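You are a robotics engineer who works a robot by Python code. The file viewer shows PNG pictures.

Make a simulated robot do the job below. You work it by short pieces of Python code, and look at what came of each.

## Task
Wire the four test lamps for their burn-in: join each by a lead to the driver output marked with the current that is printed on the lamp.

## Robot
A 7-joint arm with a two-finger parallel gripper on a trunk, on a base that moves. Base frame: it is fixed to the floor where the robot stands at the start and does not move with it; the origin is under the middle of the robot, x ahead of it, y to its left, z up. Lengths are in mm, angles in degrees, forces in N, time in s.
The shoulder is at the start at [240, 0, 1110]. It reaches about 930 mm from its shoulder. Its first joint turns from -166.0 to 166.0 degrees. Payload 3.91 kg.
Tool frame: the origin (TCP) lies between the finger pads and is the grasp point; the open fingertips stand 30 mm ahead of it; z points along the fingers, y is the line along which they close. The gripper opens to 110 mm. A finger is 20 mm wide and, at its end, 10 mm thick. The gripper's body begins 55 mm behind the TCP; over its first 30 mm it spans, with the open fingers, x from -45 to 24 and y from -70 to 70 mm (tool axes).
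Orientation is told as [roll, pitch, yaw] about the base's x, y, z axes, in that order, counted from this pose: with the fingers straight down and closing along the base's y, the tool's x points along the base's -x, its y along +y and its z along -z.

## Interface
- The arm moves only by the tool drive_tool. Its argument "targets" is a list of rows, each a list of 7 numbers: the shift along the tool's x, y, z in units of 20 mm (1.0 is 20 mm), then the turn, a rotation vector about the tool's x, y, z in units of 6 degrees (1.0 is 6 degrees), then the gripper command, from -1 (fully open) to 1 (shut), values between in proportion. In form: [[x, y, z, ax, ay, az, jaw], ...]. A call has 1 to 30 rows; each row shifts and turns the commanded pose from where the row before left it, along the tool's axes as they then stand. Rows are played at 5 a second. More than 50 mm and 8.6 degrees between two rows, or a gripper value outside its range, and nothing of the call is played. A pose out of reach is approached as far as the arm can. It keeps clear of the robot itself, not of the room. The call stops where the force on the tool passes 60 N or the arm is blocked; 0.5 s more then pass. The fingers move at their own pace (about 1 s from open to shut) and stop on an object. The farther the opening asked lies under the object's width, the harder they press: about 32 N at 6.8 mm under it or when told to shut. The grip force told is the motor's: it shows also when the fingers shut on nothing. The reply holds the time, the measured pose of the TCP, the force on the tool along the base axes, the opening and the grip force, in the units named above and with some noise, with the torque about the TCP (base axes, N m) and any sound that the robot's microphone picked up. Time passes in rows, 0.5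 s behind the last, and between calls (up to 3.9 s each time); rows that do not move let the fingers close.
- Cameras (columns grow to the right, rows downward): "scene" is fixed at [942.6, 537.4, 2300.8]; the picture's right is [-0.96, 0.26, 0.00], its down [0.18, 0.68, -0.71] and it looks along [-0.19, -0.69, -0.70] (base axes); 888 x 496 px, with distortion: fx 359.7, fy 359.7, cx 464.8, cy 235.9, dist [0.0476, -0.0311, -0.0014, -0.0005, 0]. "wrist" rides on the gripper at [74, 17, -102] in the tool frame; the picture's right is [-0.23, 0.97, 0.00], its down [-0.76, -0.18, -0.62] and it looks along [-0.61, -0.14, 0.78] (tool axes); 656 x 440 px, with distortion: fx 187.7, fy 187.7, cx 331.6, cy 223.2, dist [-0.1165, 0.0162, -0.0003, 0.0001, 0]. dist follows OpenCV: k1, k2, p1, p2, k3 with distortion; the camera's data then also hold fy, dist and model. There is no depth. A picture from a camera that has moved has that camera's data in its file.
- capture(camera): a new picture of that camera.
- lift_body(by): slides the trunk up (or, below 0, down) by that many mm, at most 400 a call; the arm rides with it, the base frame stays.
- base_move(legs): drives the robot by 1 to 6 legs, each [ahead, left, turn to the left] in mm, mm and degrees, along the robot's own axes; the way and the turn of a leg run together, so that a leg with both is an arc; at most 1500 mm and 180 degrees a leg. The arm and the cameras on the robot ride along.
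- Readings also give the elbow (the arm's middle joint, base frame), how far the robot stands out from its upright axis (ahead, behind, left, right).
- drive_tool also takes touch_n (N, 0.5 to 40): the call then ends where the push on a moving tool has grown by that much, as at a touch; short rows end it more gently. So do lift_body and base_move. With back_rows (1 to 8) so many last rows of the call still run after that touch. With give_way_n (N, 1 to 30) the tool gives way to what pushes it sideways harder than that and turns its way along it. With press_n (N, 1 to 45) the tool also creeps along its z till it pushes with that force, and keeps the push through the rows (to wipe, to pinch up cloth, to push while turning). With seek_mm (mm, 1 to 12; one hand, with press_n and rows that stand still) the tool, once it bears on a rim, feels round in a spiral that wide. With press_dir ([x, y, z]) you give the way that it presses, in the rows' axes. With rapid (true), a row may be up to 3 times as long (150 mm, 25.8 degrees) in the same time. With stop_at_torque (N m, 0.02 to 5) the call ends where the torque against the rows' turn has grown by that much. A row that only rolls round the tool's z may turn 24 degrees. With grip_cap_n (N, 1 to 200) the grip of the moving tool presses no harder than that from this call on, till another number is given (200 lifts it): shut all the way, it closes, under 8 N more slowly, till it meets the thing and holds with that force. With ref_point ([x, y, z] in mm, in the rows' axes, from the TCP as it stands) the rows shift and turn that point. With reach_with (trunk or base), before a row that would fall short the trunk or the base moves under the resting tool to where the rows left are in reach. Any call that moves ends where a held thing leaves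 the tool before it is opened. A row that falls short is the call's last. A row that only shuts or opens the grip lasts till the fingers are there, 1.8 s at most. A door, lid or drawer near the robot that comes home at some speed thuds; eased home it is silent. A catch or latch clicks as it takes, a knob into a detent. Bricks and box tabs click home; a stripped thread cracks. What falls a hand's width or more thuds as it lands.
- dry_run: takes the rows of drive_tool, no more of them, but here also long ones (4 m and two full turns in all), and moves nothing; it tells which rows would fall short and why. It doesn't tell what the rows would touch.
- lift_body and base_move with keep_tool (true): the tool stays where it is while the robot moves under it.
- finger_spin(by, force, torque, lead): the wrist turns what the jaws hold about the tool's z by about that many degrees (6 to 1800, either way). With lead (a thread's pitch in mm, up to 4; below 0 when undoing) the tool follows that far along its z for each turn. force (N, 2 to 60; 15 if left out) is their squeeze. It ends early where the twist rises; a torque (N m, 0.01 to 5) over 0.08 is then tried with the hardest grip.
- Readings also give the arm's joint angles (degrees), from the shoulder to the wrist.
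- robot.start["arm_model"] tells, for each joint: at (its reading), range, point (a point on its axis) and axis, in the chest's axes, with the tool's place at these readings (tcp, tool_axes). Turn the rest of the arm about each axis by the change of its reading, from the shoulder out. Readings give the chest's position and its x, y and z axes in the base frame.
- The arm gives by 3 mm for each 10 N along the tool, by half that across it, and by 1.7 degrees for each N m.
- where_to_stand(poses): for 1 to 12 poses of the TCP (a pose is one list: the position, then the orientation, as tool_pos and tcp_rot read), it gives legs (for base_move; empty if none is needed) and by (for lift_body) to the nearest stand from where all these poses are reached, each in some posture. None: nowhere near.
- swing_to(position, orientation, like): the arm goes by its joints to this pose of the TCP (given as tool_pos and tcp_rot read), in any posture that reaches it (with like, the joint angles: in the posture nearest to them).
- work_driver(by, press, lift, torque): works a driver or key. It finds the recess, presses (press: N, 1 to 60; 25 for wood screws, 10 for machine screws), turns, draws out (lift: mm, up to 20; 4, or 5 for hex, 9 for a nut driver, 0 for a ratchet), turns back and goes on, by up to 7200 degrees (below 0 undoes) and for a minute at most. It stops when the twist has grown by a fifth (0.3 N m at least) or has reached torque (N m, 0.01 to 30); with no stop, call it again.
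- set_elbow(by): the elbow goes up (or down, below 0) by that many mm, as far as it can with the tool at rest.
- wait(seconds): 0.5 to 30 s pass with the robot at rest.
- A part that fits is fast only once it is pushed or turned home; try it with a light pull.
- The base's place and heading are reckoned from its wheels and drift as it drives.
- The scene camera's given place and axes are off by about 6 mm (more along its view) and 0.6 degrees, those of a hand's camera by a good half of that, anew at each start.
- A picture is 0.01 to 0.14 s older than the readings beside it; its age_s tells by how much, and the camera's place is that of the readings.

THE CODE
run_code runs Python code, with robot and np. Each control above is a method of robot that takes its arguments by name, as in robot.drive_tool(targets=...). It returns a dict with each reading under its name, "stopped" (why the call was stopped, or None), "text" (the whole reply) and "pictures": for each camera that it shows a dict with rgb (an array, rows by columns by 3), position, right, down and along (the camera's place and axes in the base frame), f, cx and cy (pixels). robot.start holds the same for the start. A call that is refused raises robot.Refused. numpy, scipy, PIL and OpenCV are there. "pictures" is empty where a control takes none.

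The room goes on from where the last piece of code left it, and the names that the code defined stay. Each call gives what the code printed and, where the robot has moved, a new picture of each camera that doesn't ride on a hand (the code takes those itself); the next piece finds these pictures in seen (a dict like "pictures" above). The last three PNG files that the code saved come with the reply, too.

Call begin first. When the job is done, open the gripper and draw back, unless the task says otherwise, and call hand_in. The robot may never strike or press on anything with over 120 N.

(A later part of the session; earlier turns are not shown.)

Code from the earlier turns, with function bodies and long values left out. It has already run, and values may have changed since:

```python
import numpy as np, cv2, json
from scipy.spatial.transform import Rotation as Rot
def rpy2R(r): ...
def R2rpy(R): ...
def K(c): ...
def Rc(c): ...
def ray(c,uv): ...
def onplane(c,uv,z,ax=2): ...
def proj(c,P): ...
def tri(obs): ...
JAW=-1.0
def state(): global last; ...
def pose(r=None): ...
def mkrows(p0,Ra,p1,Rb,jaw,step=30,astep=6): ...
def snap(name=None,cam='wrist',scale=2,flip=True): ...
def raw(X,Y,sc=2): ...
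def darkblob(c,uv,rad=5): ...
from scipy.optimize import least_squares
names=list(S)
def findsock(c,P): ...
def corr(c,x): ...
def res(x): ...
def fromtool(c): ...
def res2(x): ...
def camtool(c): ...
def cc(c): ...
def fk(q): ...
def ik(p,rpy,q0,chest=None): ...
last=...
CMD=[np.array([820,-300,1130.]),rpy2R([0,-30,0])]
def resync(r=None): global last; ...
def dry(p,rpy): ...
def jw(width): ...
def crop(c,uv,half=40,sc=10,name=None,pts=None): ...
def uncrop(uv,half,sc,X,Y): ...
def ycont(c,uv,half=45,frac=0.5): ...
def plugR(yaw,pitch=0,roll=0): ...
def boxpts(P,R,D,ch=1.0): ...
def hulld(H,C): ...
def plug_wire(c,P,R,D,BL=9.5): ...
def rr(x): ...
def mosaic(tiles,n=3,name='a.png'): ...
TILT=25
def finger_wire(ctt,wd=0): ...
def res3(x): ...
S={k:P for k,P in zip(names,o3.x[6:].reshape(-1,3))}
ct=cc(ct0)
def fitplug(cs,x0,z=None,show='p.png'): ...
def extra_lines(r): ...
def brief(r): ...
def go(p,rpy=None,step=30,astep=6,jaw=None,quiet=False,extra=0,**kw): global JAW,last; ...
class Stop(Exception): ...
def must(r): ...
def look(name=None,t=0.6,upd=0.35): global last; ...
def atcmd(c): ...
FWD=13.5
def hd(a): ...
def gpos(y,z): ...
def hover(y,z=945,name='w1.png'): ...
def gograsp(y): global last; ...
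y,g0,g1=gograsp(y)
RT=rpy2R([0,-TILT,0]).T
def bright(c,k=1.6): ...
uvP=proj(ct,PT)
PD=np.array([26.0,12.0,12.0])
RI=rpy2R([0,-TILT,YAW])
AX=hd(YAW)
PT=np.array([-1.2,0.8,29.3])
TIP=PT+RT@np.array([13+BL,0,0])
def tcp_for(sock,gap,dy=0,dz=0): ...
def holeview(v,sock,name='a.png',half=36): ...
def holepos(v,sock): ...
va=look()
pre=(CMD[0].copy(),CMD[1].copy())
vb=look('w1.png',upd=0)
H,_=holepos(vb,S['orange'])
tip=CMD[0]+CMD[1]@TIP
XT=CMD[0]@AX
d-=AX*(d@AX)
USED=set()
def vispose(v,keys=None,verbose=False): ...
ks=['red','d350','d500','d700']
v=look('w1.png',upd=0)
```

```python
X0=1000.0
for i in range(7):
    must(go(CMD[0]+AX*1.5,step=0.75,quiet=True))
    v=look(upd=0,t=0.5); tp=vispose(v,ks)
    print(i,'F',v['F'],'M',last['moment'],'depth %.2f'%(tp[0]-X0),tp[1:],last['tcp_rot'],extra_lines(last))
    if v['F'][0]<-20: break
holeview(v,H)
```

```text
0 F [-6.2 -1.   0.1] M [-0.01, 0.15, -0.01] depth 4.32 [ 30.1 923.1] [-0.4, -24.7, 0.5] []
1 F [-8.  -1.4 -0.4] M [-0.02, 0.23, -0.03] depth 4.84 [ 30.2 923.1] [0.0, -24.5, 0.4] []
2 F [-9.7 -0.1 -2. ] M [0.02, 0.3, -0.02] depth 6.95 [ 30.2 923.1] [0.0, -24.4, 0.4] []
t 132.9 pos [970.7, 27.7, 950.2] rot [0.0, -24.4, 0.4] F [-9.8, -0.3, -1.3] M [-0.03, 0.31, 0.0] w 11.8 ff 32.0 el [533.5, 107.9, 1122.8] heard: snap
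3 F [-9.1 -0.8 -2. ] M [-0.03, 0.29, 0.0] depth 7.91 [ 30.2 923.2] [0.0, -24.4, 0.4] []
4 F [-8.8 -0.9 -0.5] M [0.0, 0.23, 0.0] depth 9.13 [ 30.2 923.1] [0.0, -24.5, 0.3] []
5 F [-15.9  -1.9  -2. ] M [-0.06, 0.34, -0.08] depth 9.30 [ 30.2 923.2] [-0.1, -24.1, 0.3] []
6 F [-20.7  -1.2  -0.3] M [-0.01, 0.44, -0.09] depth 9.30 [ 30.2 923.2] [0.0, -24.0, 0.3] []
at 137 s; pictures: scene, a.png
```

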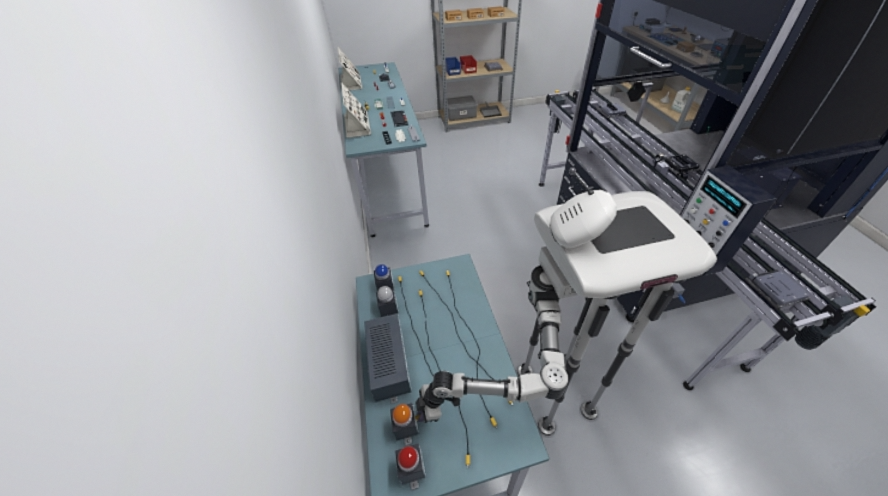

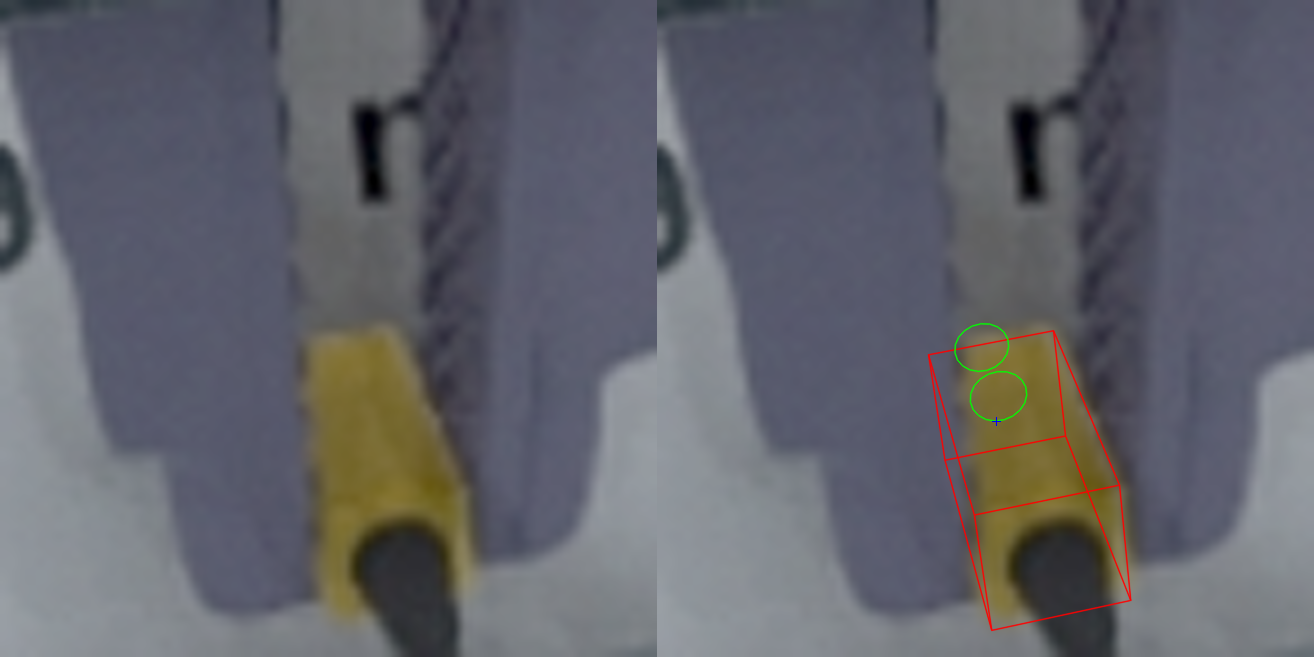

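```python
def toforce(fx,tol=1.0,n=6,ks=None,X0=None):
    for i in range(n):
        v=look(upd=0,t=0.5); F=v['F']
        e=F@AX-fx
        if abs(e)<tol: break
        d=AX*np.clip(e*0.2,-3,3)+np.clip(0.12*(F-AX*(F@AX)),-0.5,0.5)
        r=robot.drive_tool(targets=mkrows(CMD[0],CMD[1],CMD[0]+d,CMD[1],JAW,0.8)); CMD[0]=CMD[0]+d
        if extra_lines(r): print(extra_lines(r))
    print('F',v['F'], 'depth %.2f'%(vispose(v,ks)[0]-X0) if X0 else '')
    return v
toforce(0,ks=ks,X0=X0); toforce(3,ks=ks,X0=X0); v=toforce(0,ks=ks,X0=X0)
```

```text
F [-0.2  0.1 -0.2] depth 9.29
F [ 2.6  0.1 -0.2] depth 9.25
F [-0.8 -2.5 -0.1] depth 9.25
at 146 s; pictures: scene
```

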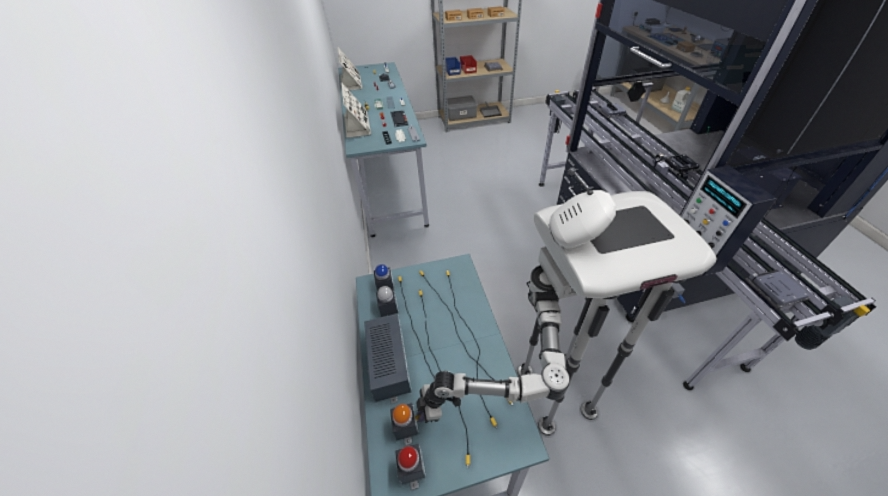

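```python
def release():
    must(go(CMD[0],jaw=jw(30),extra=2,quiet=True))
    must(go(CMD[0]-8*AX+[0,0,25],step=8,quiet=True))
    must(go(CMD[0]-35*AX+[0,0,35],step=20,quiet=True))
release(); USED.add('orange')
v=look('w1.png')
must(go([900,-560,1000],[0,-25,0],step=40))
must(go([920,-620,970],[0,-20,0],jaw=1))
v=look('w2.png'); print(fitplug([v],[963,-644,-90]))
```

```text
t 153.6 pos [902.2, -561.0, 999.1] rot [0.3, -24.8, -0.2] F [-0.5, -0.3, -0.2] M [0.0, -0.03, -0.01] w 29.8 ff 0.1 el [763.6, -203.6, 1197.5]
t 154.6 pos [919.1, -618.8, 968.8] rot [0.3, -19.9, -0.1] F [-0.2, -0.3, 0.4] M [0.02, -0.01, 0.01] w 0.0 ff 24.6 el [768.8, -268.4, 1171.9]
(array([ 970.8, -655.3,  -89.6]), np.float64(0.2429817503779077))
at 155 s; pictures: scene, w1.png, w2.png, p.png
```

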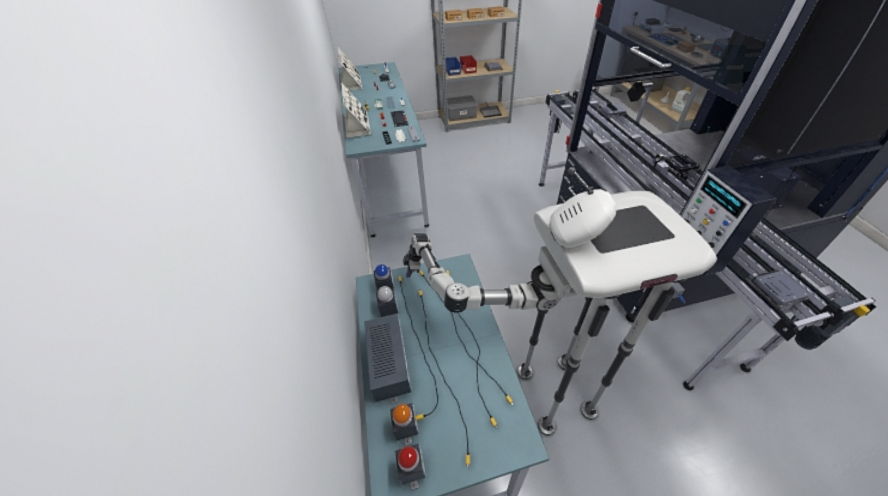

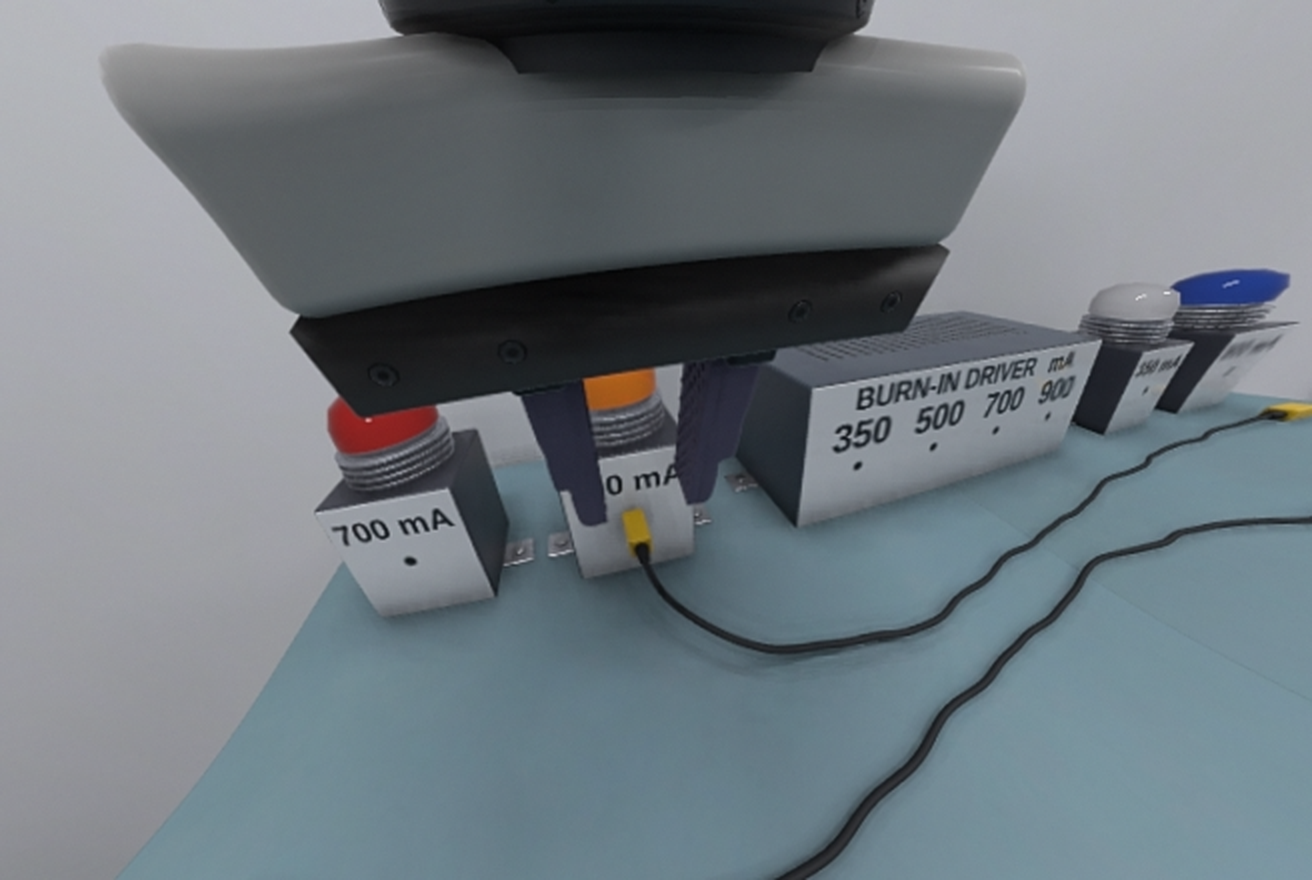

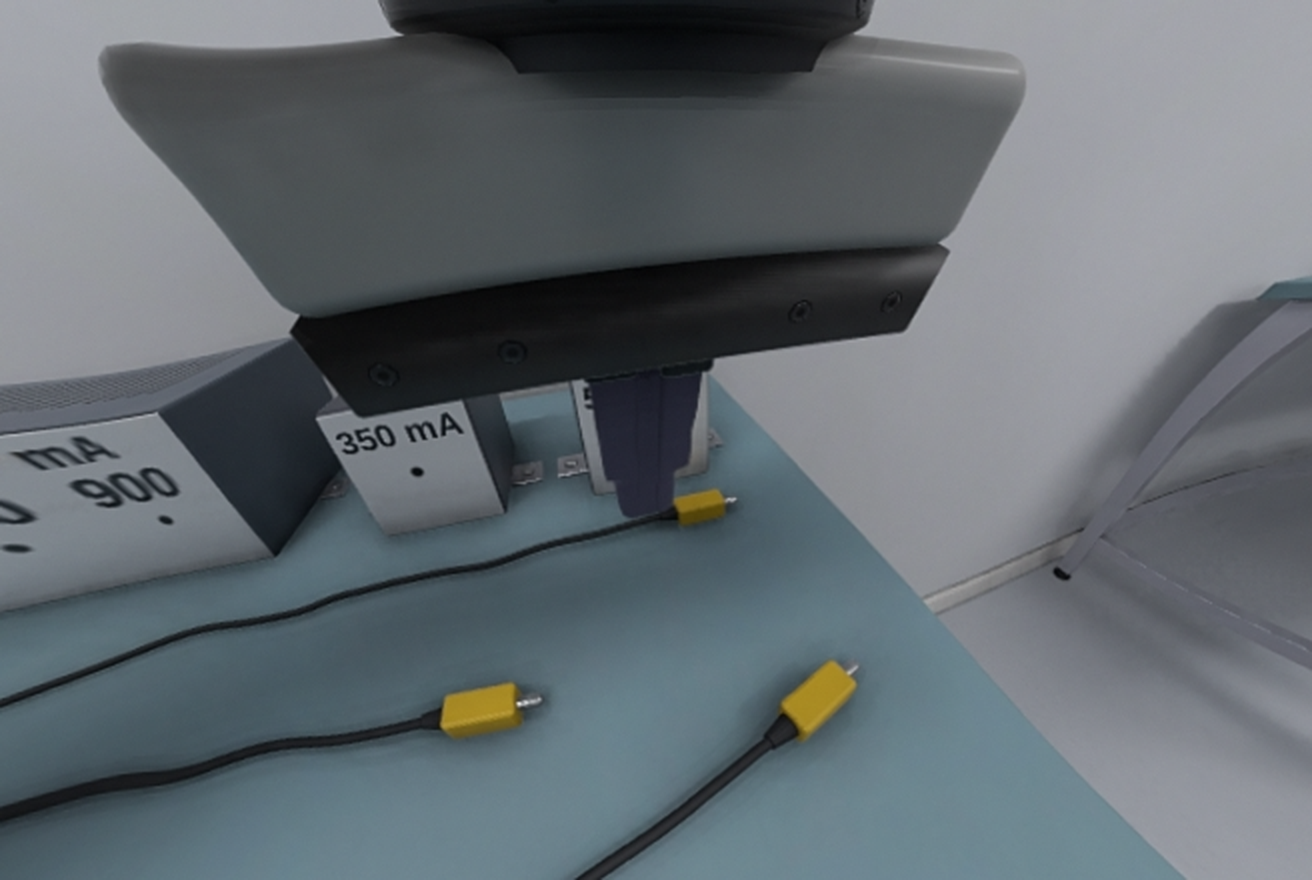

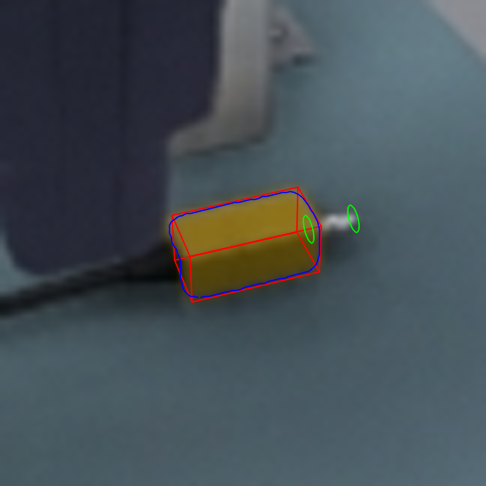

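```python
print(onplane(cc(v),[raw(640,520),raw(600,532),raw(550,544),raw(500,561),raw(400,580)],882))
must(go([975,-607,940],[0,-25,0],step=20))
must(go([975,-607,912.6],step=4,touch_n=4))
v=look('w1.png')
must(go([900,-607,912.6],step=5,touch_n=6))
must(go([907,-607,914],step=5))
must(go([900,-600,975],[0,-15,0]))
v=look('w2.png'); print(fitplug([v],[920,-648,-70]))
```

```text
[[ 975.  -620.1  882. ]
 [ 972.3 -596.   882. ]
 [ 971.1 -567.1  882. ]
 [ 965.8 -539.2  882. ]
 [ 965.6 -482.5  882. ]]
t 156.5 pos [977.1, -605.9, 938.2] rot [0.2, -24.7, 0.0] F [-0.8, -0.8, 0.2] M [-0.02, -0.01, 0.03] w 0.0 ff 25.2 el [770.3, -268.5, 1152.6]
t 158.3 pos [975.2, -606.8, 910.8] rot [0.2, -24.7, 0.0] F [-0.5, 0.0, 0.2] M [-0.03, -0.04, 0.0] w 0.0 ff 25.4 el [771.1, -268.7, 1140.2]
t 162.7 pos [900.5, -607.6, 912.0] rot [0.2, -24.8, 0.0] F [-0.1, 0.4, -0.2] M [-0.01, -0.01, 0.0] w 0.0 ff 24.8 el [770.9, -251.7, 1153.2]
t 163.4 pos [907.8, -606.2, 912.5] rot [0.2, -24.8, 0.0] F [0.6, -0.1, 0.3] M [-0.02, -0.04, -0.01] w 0.0 ff 25.4 el [771.5, -252.6, 1151.1]
t 164.6 pos [900.2, -602.1, 975.6] rot [0.0, -15.2, -0.1] F [-0.6, -0.2, -0.6] M [-0.02, 0.0, 0.05] w 0.0 ff 25.4 el [770.8, -248.0, 1169.0]
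(array([ 905.4, -655.9,  -87. ]), np.float64(0.16643363781000176))
at 165 s; pictures: scene, w1.png, w2.png, p.png
```

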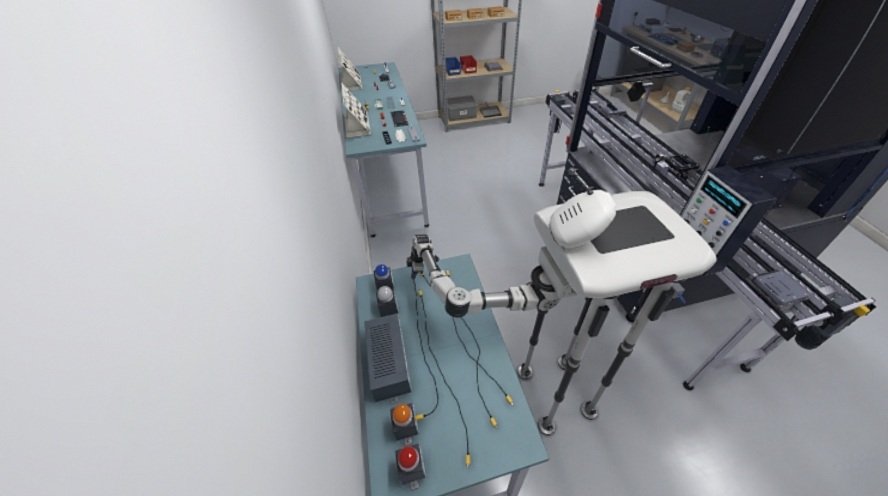

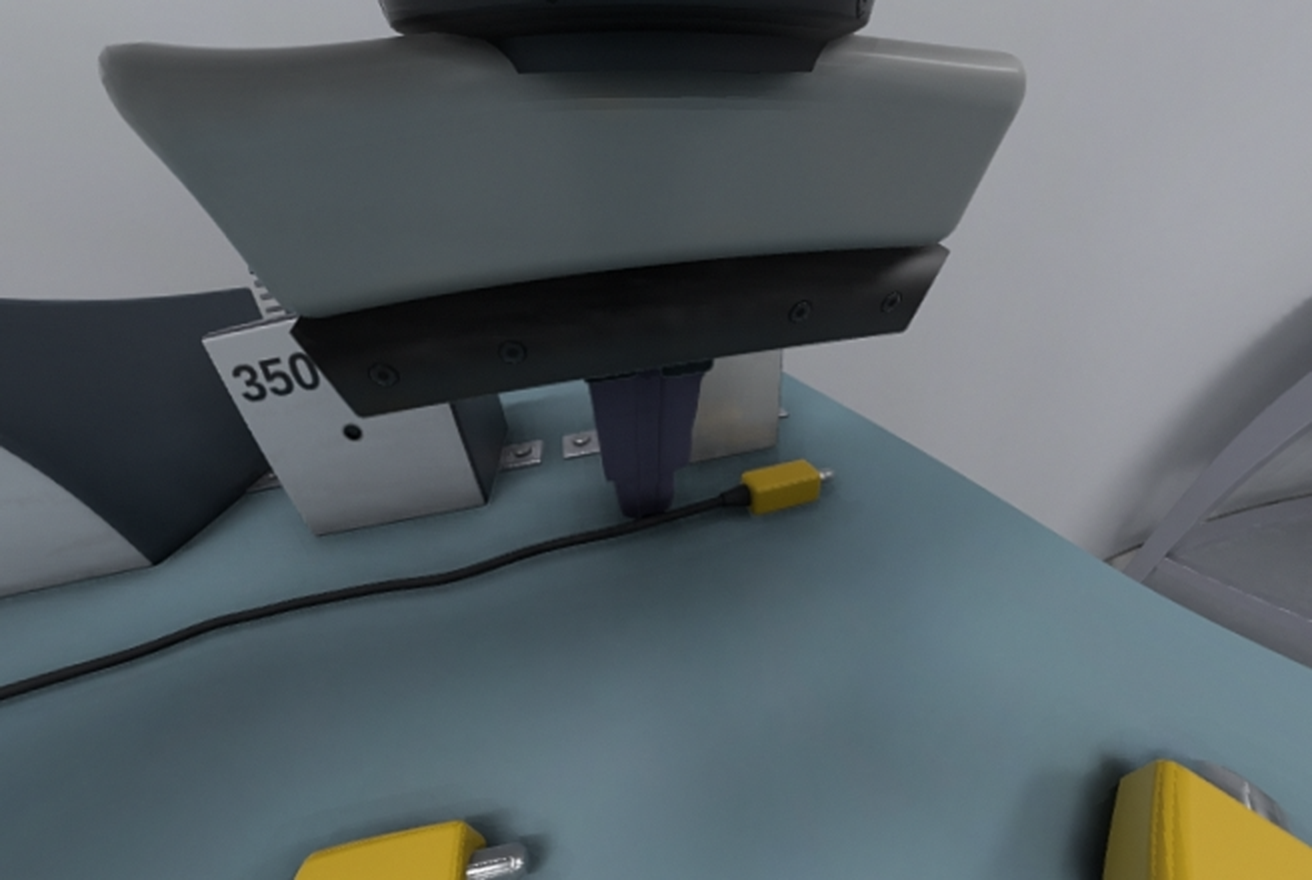

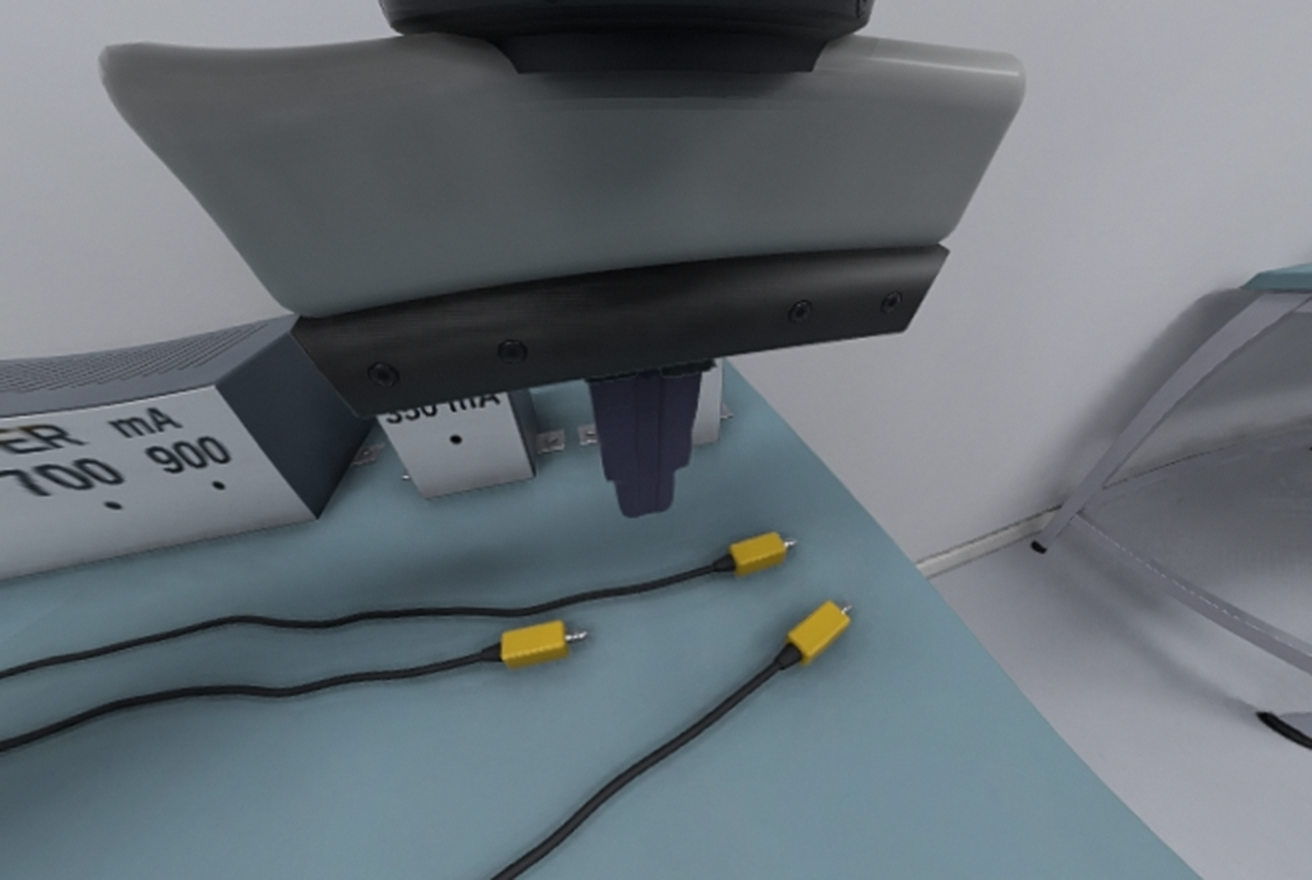

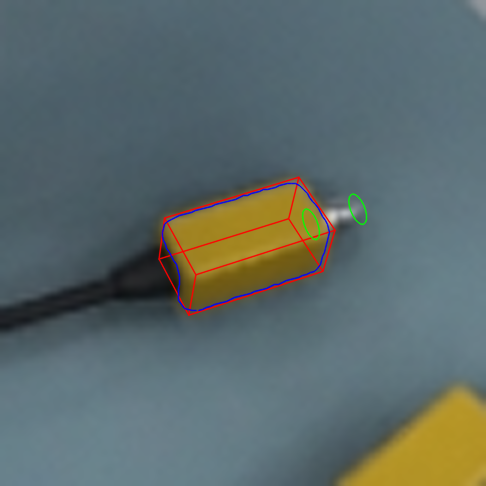

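```python
y=np.array([905.4,-655.9,-87.])
print(dry(gpos(y,1000),[0,-TILT,y[2]]))
must(go([880,-620,1010],[0,-TILT,-45],jaw=jw(36)))
must(go(gpos(y,1000),[0,-TILT,y[2]]))
y,v=hover(y); print(last['joint angles'])
```

```text
every row is in reach
t 167.2 pos [878.3, -619.3, 1009.0] rot [0.2, -25.1, -45.3] F [-0.3, -0.2, 0.7] M [0.04, -0.04, -0.03] w 36.1 ff 0.0 el [769.0, -202.2, 1174.1]
t 169.2 pos [902.8, -641.5, 998.8] rot [0.0, -24.9, -87.0] F [-0.9, -0.2, 0.5] M [-0.02, 0.01, 0.01] w 36.1 ff 0.1 el [775.8, -219.7, 1129.7]
t 169.9 pos [904.8, -641.9, 941.6] rot [0.0, -24.9, -87.0] F [-0.3, -0.3, 0.2] M [0.04, -0.01, -0.02] w 36.1 ff 0.1 el [773.5, -217.0, 1097.4]
plug [ 905.2 -659.8  -86. ] 0.15
[-8.0, 86.0, 83.9, 83.5, -90.5, -71.3, 12.6]
at 171 s; pictures: scene, w1.png, p.png
```

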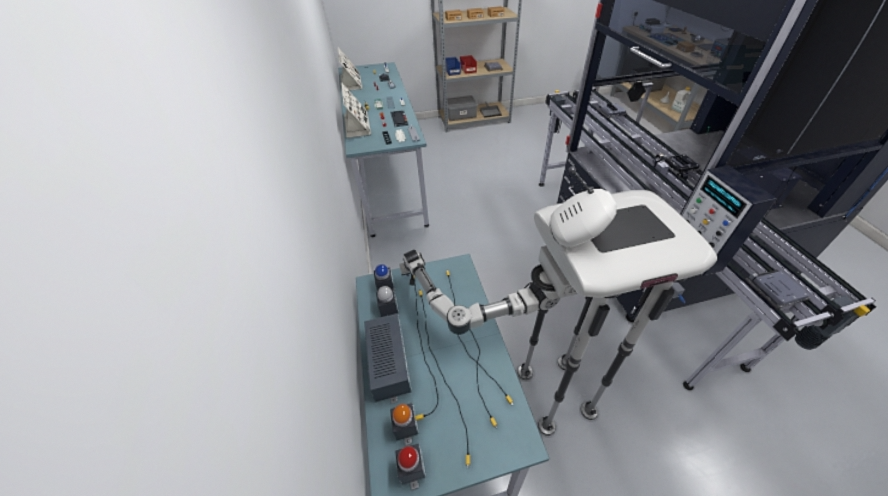

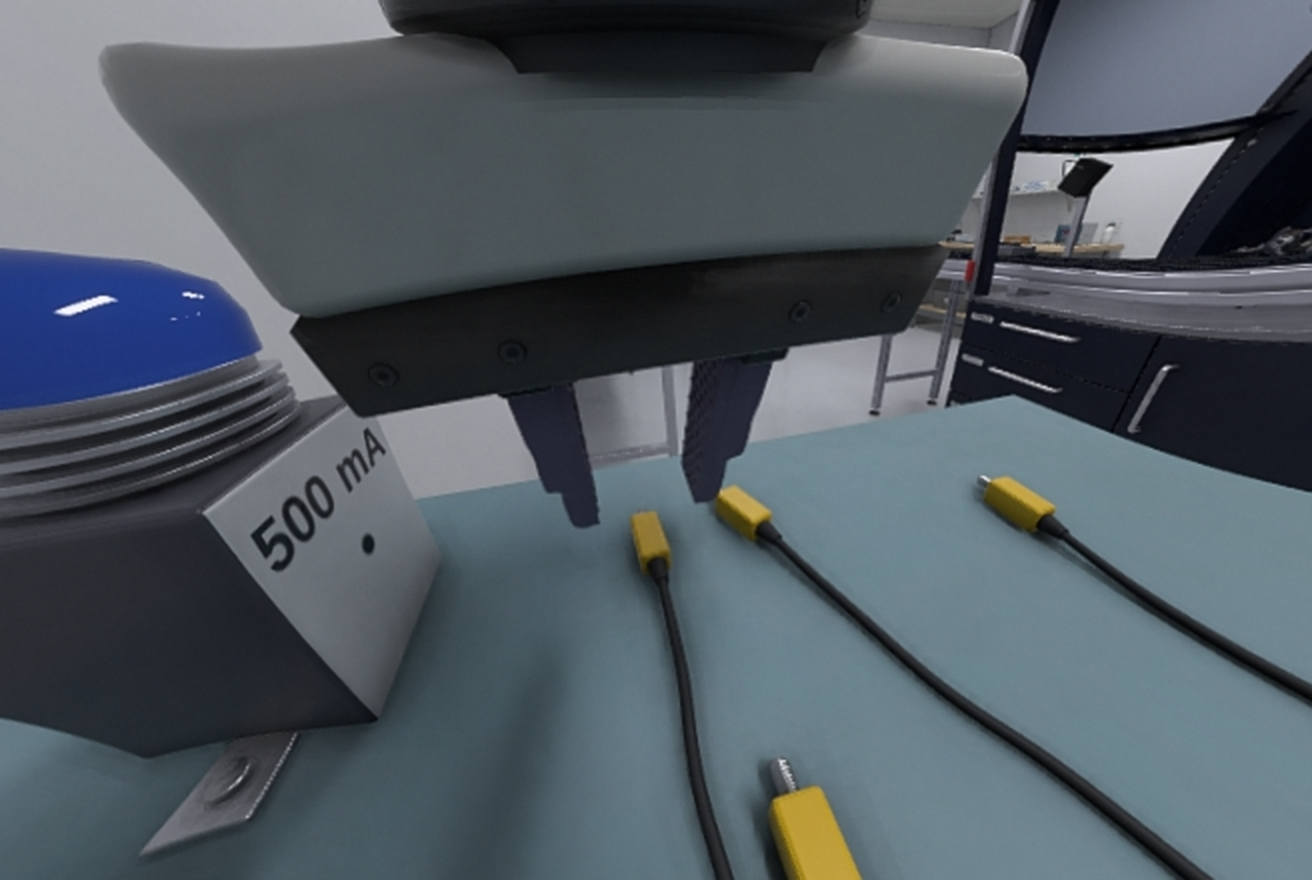

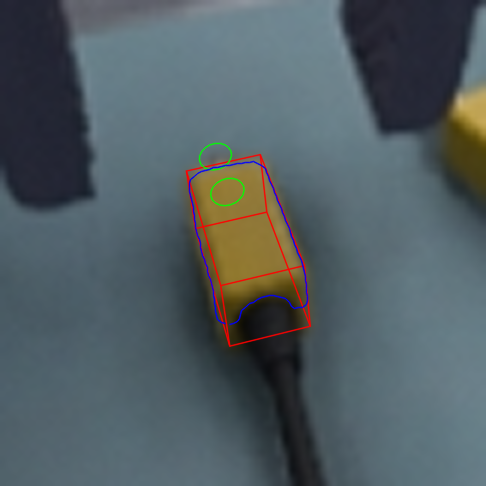

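```python
def ycont(c,uv,half=45,frac=0.5,lo=18):
    im=c['rgb'].astype(np.float32); Y=(im[...,0]+im[...,1])/2-im[...,2]
    Y=np.where(im[...,0]>1.75*im[...,1],-10,Y).astype(np.float32)
    u0,v0=np.round(uv).astype(int)
    P=cv2.copyMakeBorder(Y,half,half,half,half,cv2.BORDER_CONSTANT,value=-15)[v0:v0+2*half+1,u0:u0+2*half+1]
    k=6;U=cv2.resize(P,None,fx=k,fy=k,interpolation=cv2.INTER_CUBIC)
    m=(U>lo).astype(np.uint8); n,lab,st,cen=cv2.connectedComponentsWithStats(m)
    cand=[i for i in range(1,n) if st[i,4]>15*k*k and U[lab==i].max()>35]
    if not cand: return None
    i=min(cand,key=lambda i:np.linalg.norm(cen[i]-half*k))
    m0=(lab==i).astype(np.uint8)
    loc=cv2.dilate(np.where(m0>0,U,0).astype(np.float32),cv2.getStructuringElement(cv2.MORPH_ELLIPSE,(3*k+1,3*k+1)))
    m=((U>-8+frac*(loc+8))&(loc>lo)).astype(np.uint8)
    cs,_=cv2.findContours(m,cv2.RETR_EXTERNAL,cv2.CHAIN_APPROX_NONE)
    C=max(cs,key=len).reshape(-1,2)[::4]
    return (C+0.5)/k-0.5+[u0-half,v0-half]
RTz=rpy2R([0,-TILT,0])
def infit(v,h=26.0):
    # plug lying between the open fingers: forward, left, heading in the hand's level frame
    c=cc(atcmd({**v,'cmd':(np.zeros(3),RTz)})); C=ycont(c,proj(c,[FWD,0,-h]))
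    keep=hulld(C,C)>-0.6
    f=lambda y: hulld(proj(c,boxpts(np.array([y[0],y[1],-h]),plugR(y[2]),PD,0.7)),C[keep])
    o=least_squares(f,[FWD,0,0],loss='cauchy',f_scale=0.5); return o.x
REF=infit(g0); print('ref',np.round(REF,2).tolist())
def gograsp(y):
    global last
    must(go(gpos(y,918),[0,-TILT,y[2]],step=10,touch_n=5,quiet=True))
    v=look(); y2,e=fitplug([atcmd(v)],y,show=None); print('plug',y2,round(e,2))
    if np.linalg.norm(y2[:2]-y[:2])>6 or abs(y2[2]-y[2])>6: raise Stop('plug moved?')
    y=np.r_[y2[:2],(y2[2]+y[2])/2]
    must(go(gpos(y,915.5),[0,-TILT,y[2]],quiet=True))
    pre=(CMD[0].copy(),CMD[1].copy())
    r=go(gpos(y,906),step=1,touch_n=2.5)
    if not r['stopped']: raise Stop('no table')
    zt=CMD[0][2]; print('table touch z',round(zt,1))
    if abs(zt-911.3)>3: raise Stop('touch at an odd height')
    CMD[0]=np.r_[pre[0][:2],911.3]; CMD[1]=pre[1]
    must(go(CMD[0]+[0,0,1.0],quiet=True,extra=1))
    for i in range(3):
        v0=look(upd=0); x=infit(v0); print('in hand',np.round(x,2).tolist())
        df,dl=x[0]-REF[0],x[1]-0.8
        if abs(df)<0.7 and abs(dl)<1.0: break
        if abs(df)>6 or abs(dl)>6: raise Stop('far off')
        must(go(CMD[0]+df*hd(y[2])+dl*hd(y[2]+90),quiet=True,extra=1))
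    must(go(CMD[0],jaw=1,extra=3,quiet=True))
    v1=look(upd=0); brief(last)
    if not 11<last['grip_width']<12.7: raise Stop('odd grip')
    must(go(CMD[0]+[0,0,40],step=10,quiet=True))
    v2=look('w1.png'); brief(last)
    mosaic([crop(bright(g),uvP,32,8,pts=plug_wire(ct,PT,RT,PD)) for g in (v0,v1,v2)],3)
    return y,v0,v1,v2
G=gograsp(y)
```

```text
ref [14.29, 1.25, 1.03]
plug [ 905.6 -658.4  -85.6] 0.37
t 175.0 pos [903.1, -645.1, 910.9] rot [0.0, -24.8, -85.9] F [0.3, -0.2, 0.7] M [0.0, 0.03, -0.03] w 36.1 ff 0.1 el [773.8, -221.8, 1081.7] stopped in row 6: the force on the tool changed by as much as was asked; the commanded pose now lies on the row's line, as far along as the tool got
table touch z 910.8
in hand [11.92, 1.12, -0.42]
in hand [12.07, 1.82, -0.84]
in hand [14.37, 0.03, -1.12]
t 181.3 pos [904.6, -640.6, 913.1] rot [0.0, -24.9, -85.9] F [0.14, 0.32, 0.34] M [-0.01, -0.01, 0.03] w 11.6 ff 32.0 el [770.7, -217.2, 1079.9]
t 183.2 pos [903.9, -641.0, 953.4] rot [0.0, -24.8, -85.9] F [0.27, 0.15, 0.01] M [-0.01, 0.01, -0.04] w 11.6 ff 32.1 el [775.1, -217.5, 1096.2]
at 183 s; pictures: scene, w1.png, a.png
```

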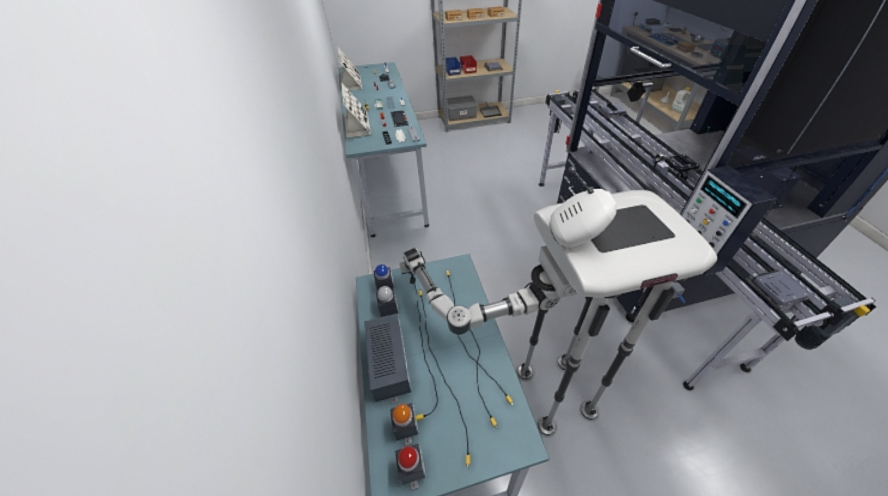

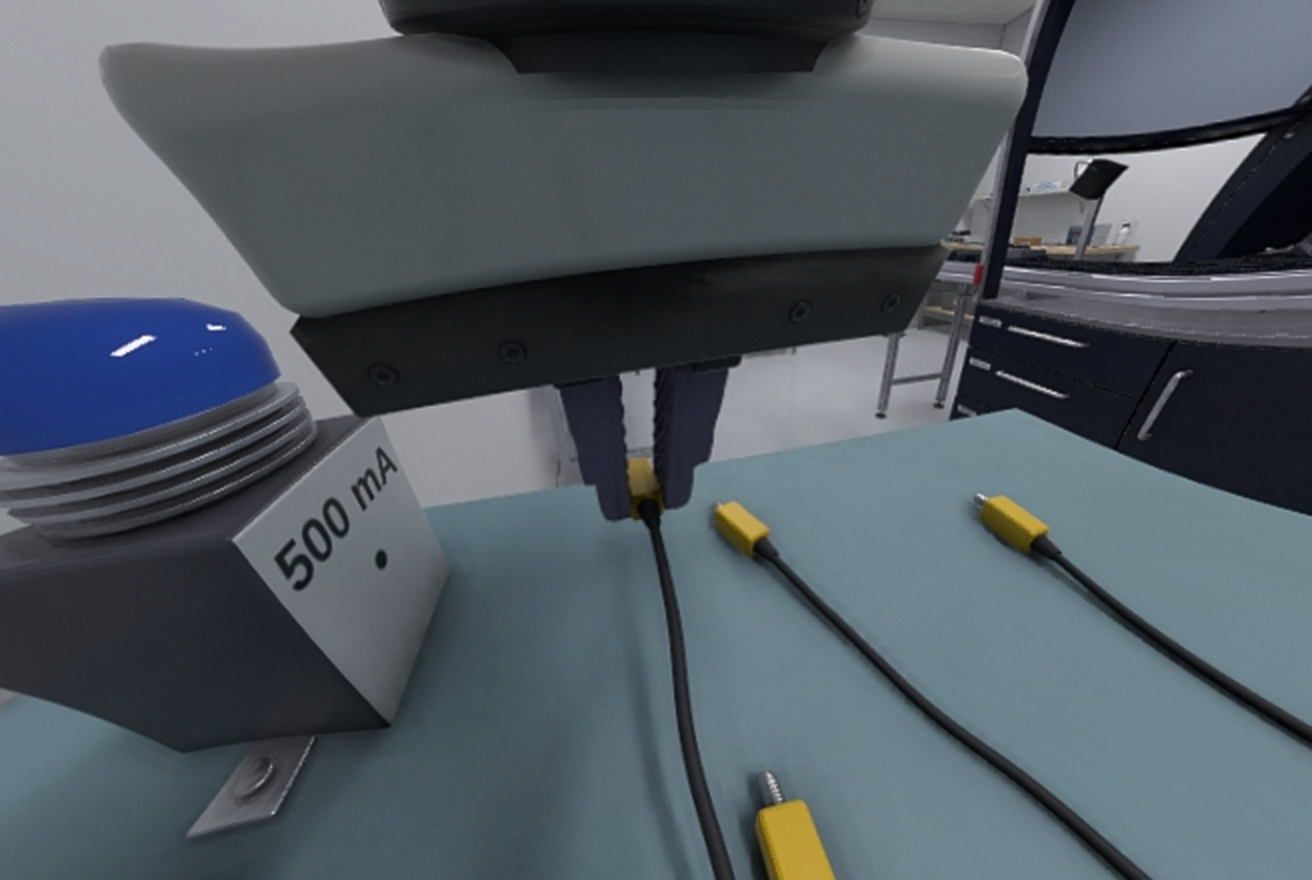

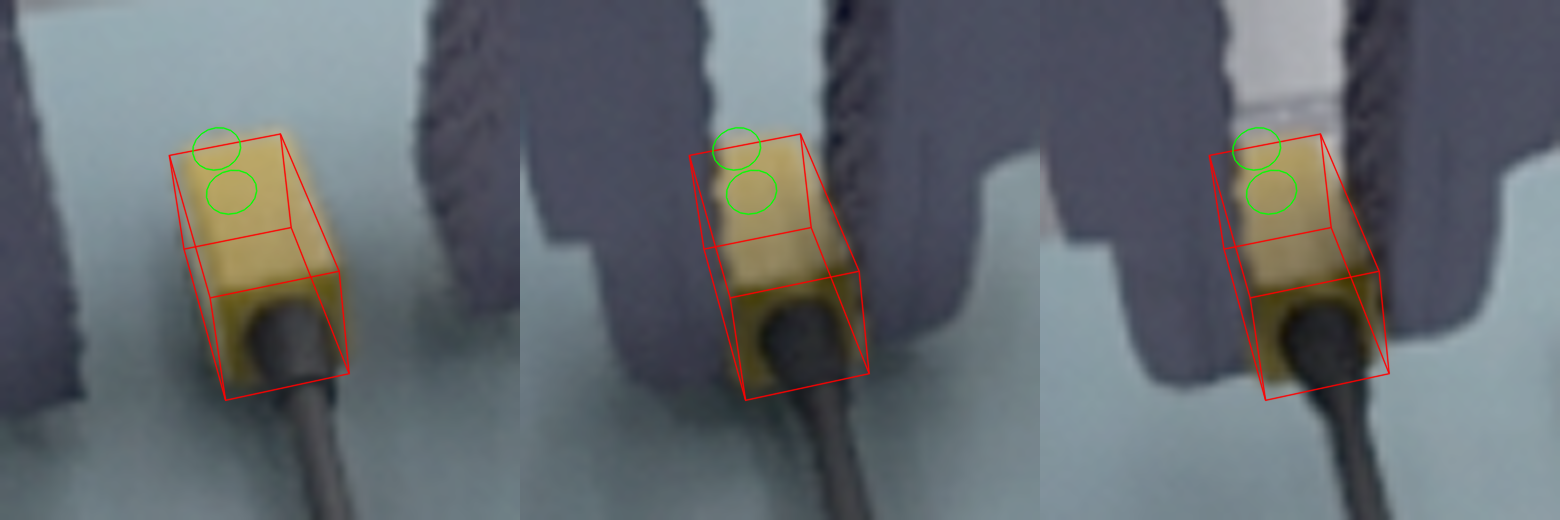

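```python
def approach(key,name='w1.png'):
    must(go(tcp_for(S[key],50,6,0),RI,step=20,astep=5,quiet=True))
    must(go(tcp_for(S[key],12,6,-8),RI,step=10,quiet=True))
    v=look(name); brief(last); holeview(v,S[key]); print('hole',holepos(v,S[key]),S[key]); return v
must(go([890,-600,985],[0,-TILT,-70],step=20,astep=5))
must(go([850,-480,985],[0,-TILT,-30],step=20,astep=5))
v=look('w2.png')
must(go([870,-370,975],[0,-TILT,0],step=20,astep=5))
va=approach('d900')
```

```text
t 184.5 pos [891.1, -599.1, 984.7] rot [-0.4, -25.1, -70.1] F [0.0, 0.0, -0.8] M [-0.04, -0.03, 0.0] w 11.5 ff 31.7 el [768.9, -171.1, 1110.2]
t 186.8 pos [850.8, -480.5, 984.4] rot [-0.1, -25.2, -30.0] F [-0.8, 1.1, 0.2] M [-0.02, -0.02, -0.03] w 11.5 ff 32.2 el [737.6, -78.3, 1127.3]
t 189.2 pos [868.5, -369.4, 974.1] rot [0.0, -25.1, -0.1] F [0.6, 0.6, -0.6] M [-0.02, -0.02, 0.03] w 11.5 ff 32.2 el [702.0, -15.5, 1130.9]
t 192.4 pos [956.2, -335.2, 941.3] rot [0.0, -24.8, 0.4] F [0.5, -0.1, -0.28] M [0.02, 0.02, -0.01] w 11.5 ff 32.0 el [698.9, -18.3, 1103.3]
hole (array([1004. , -341.1,  924.5]), array([335.4, 224.1])) [1004.  -340.3  924.1]
at 192 s; pictures: scene, w2.png, w1.png, a.png
```

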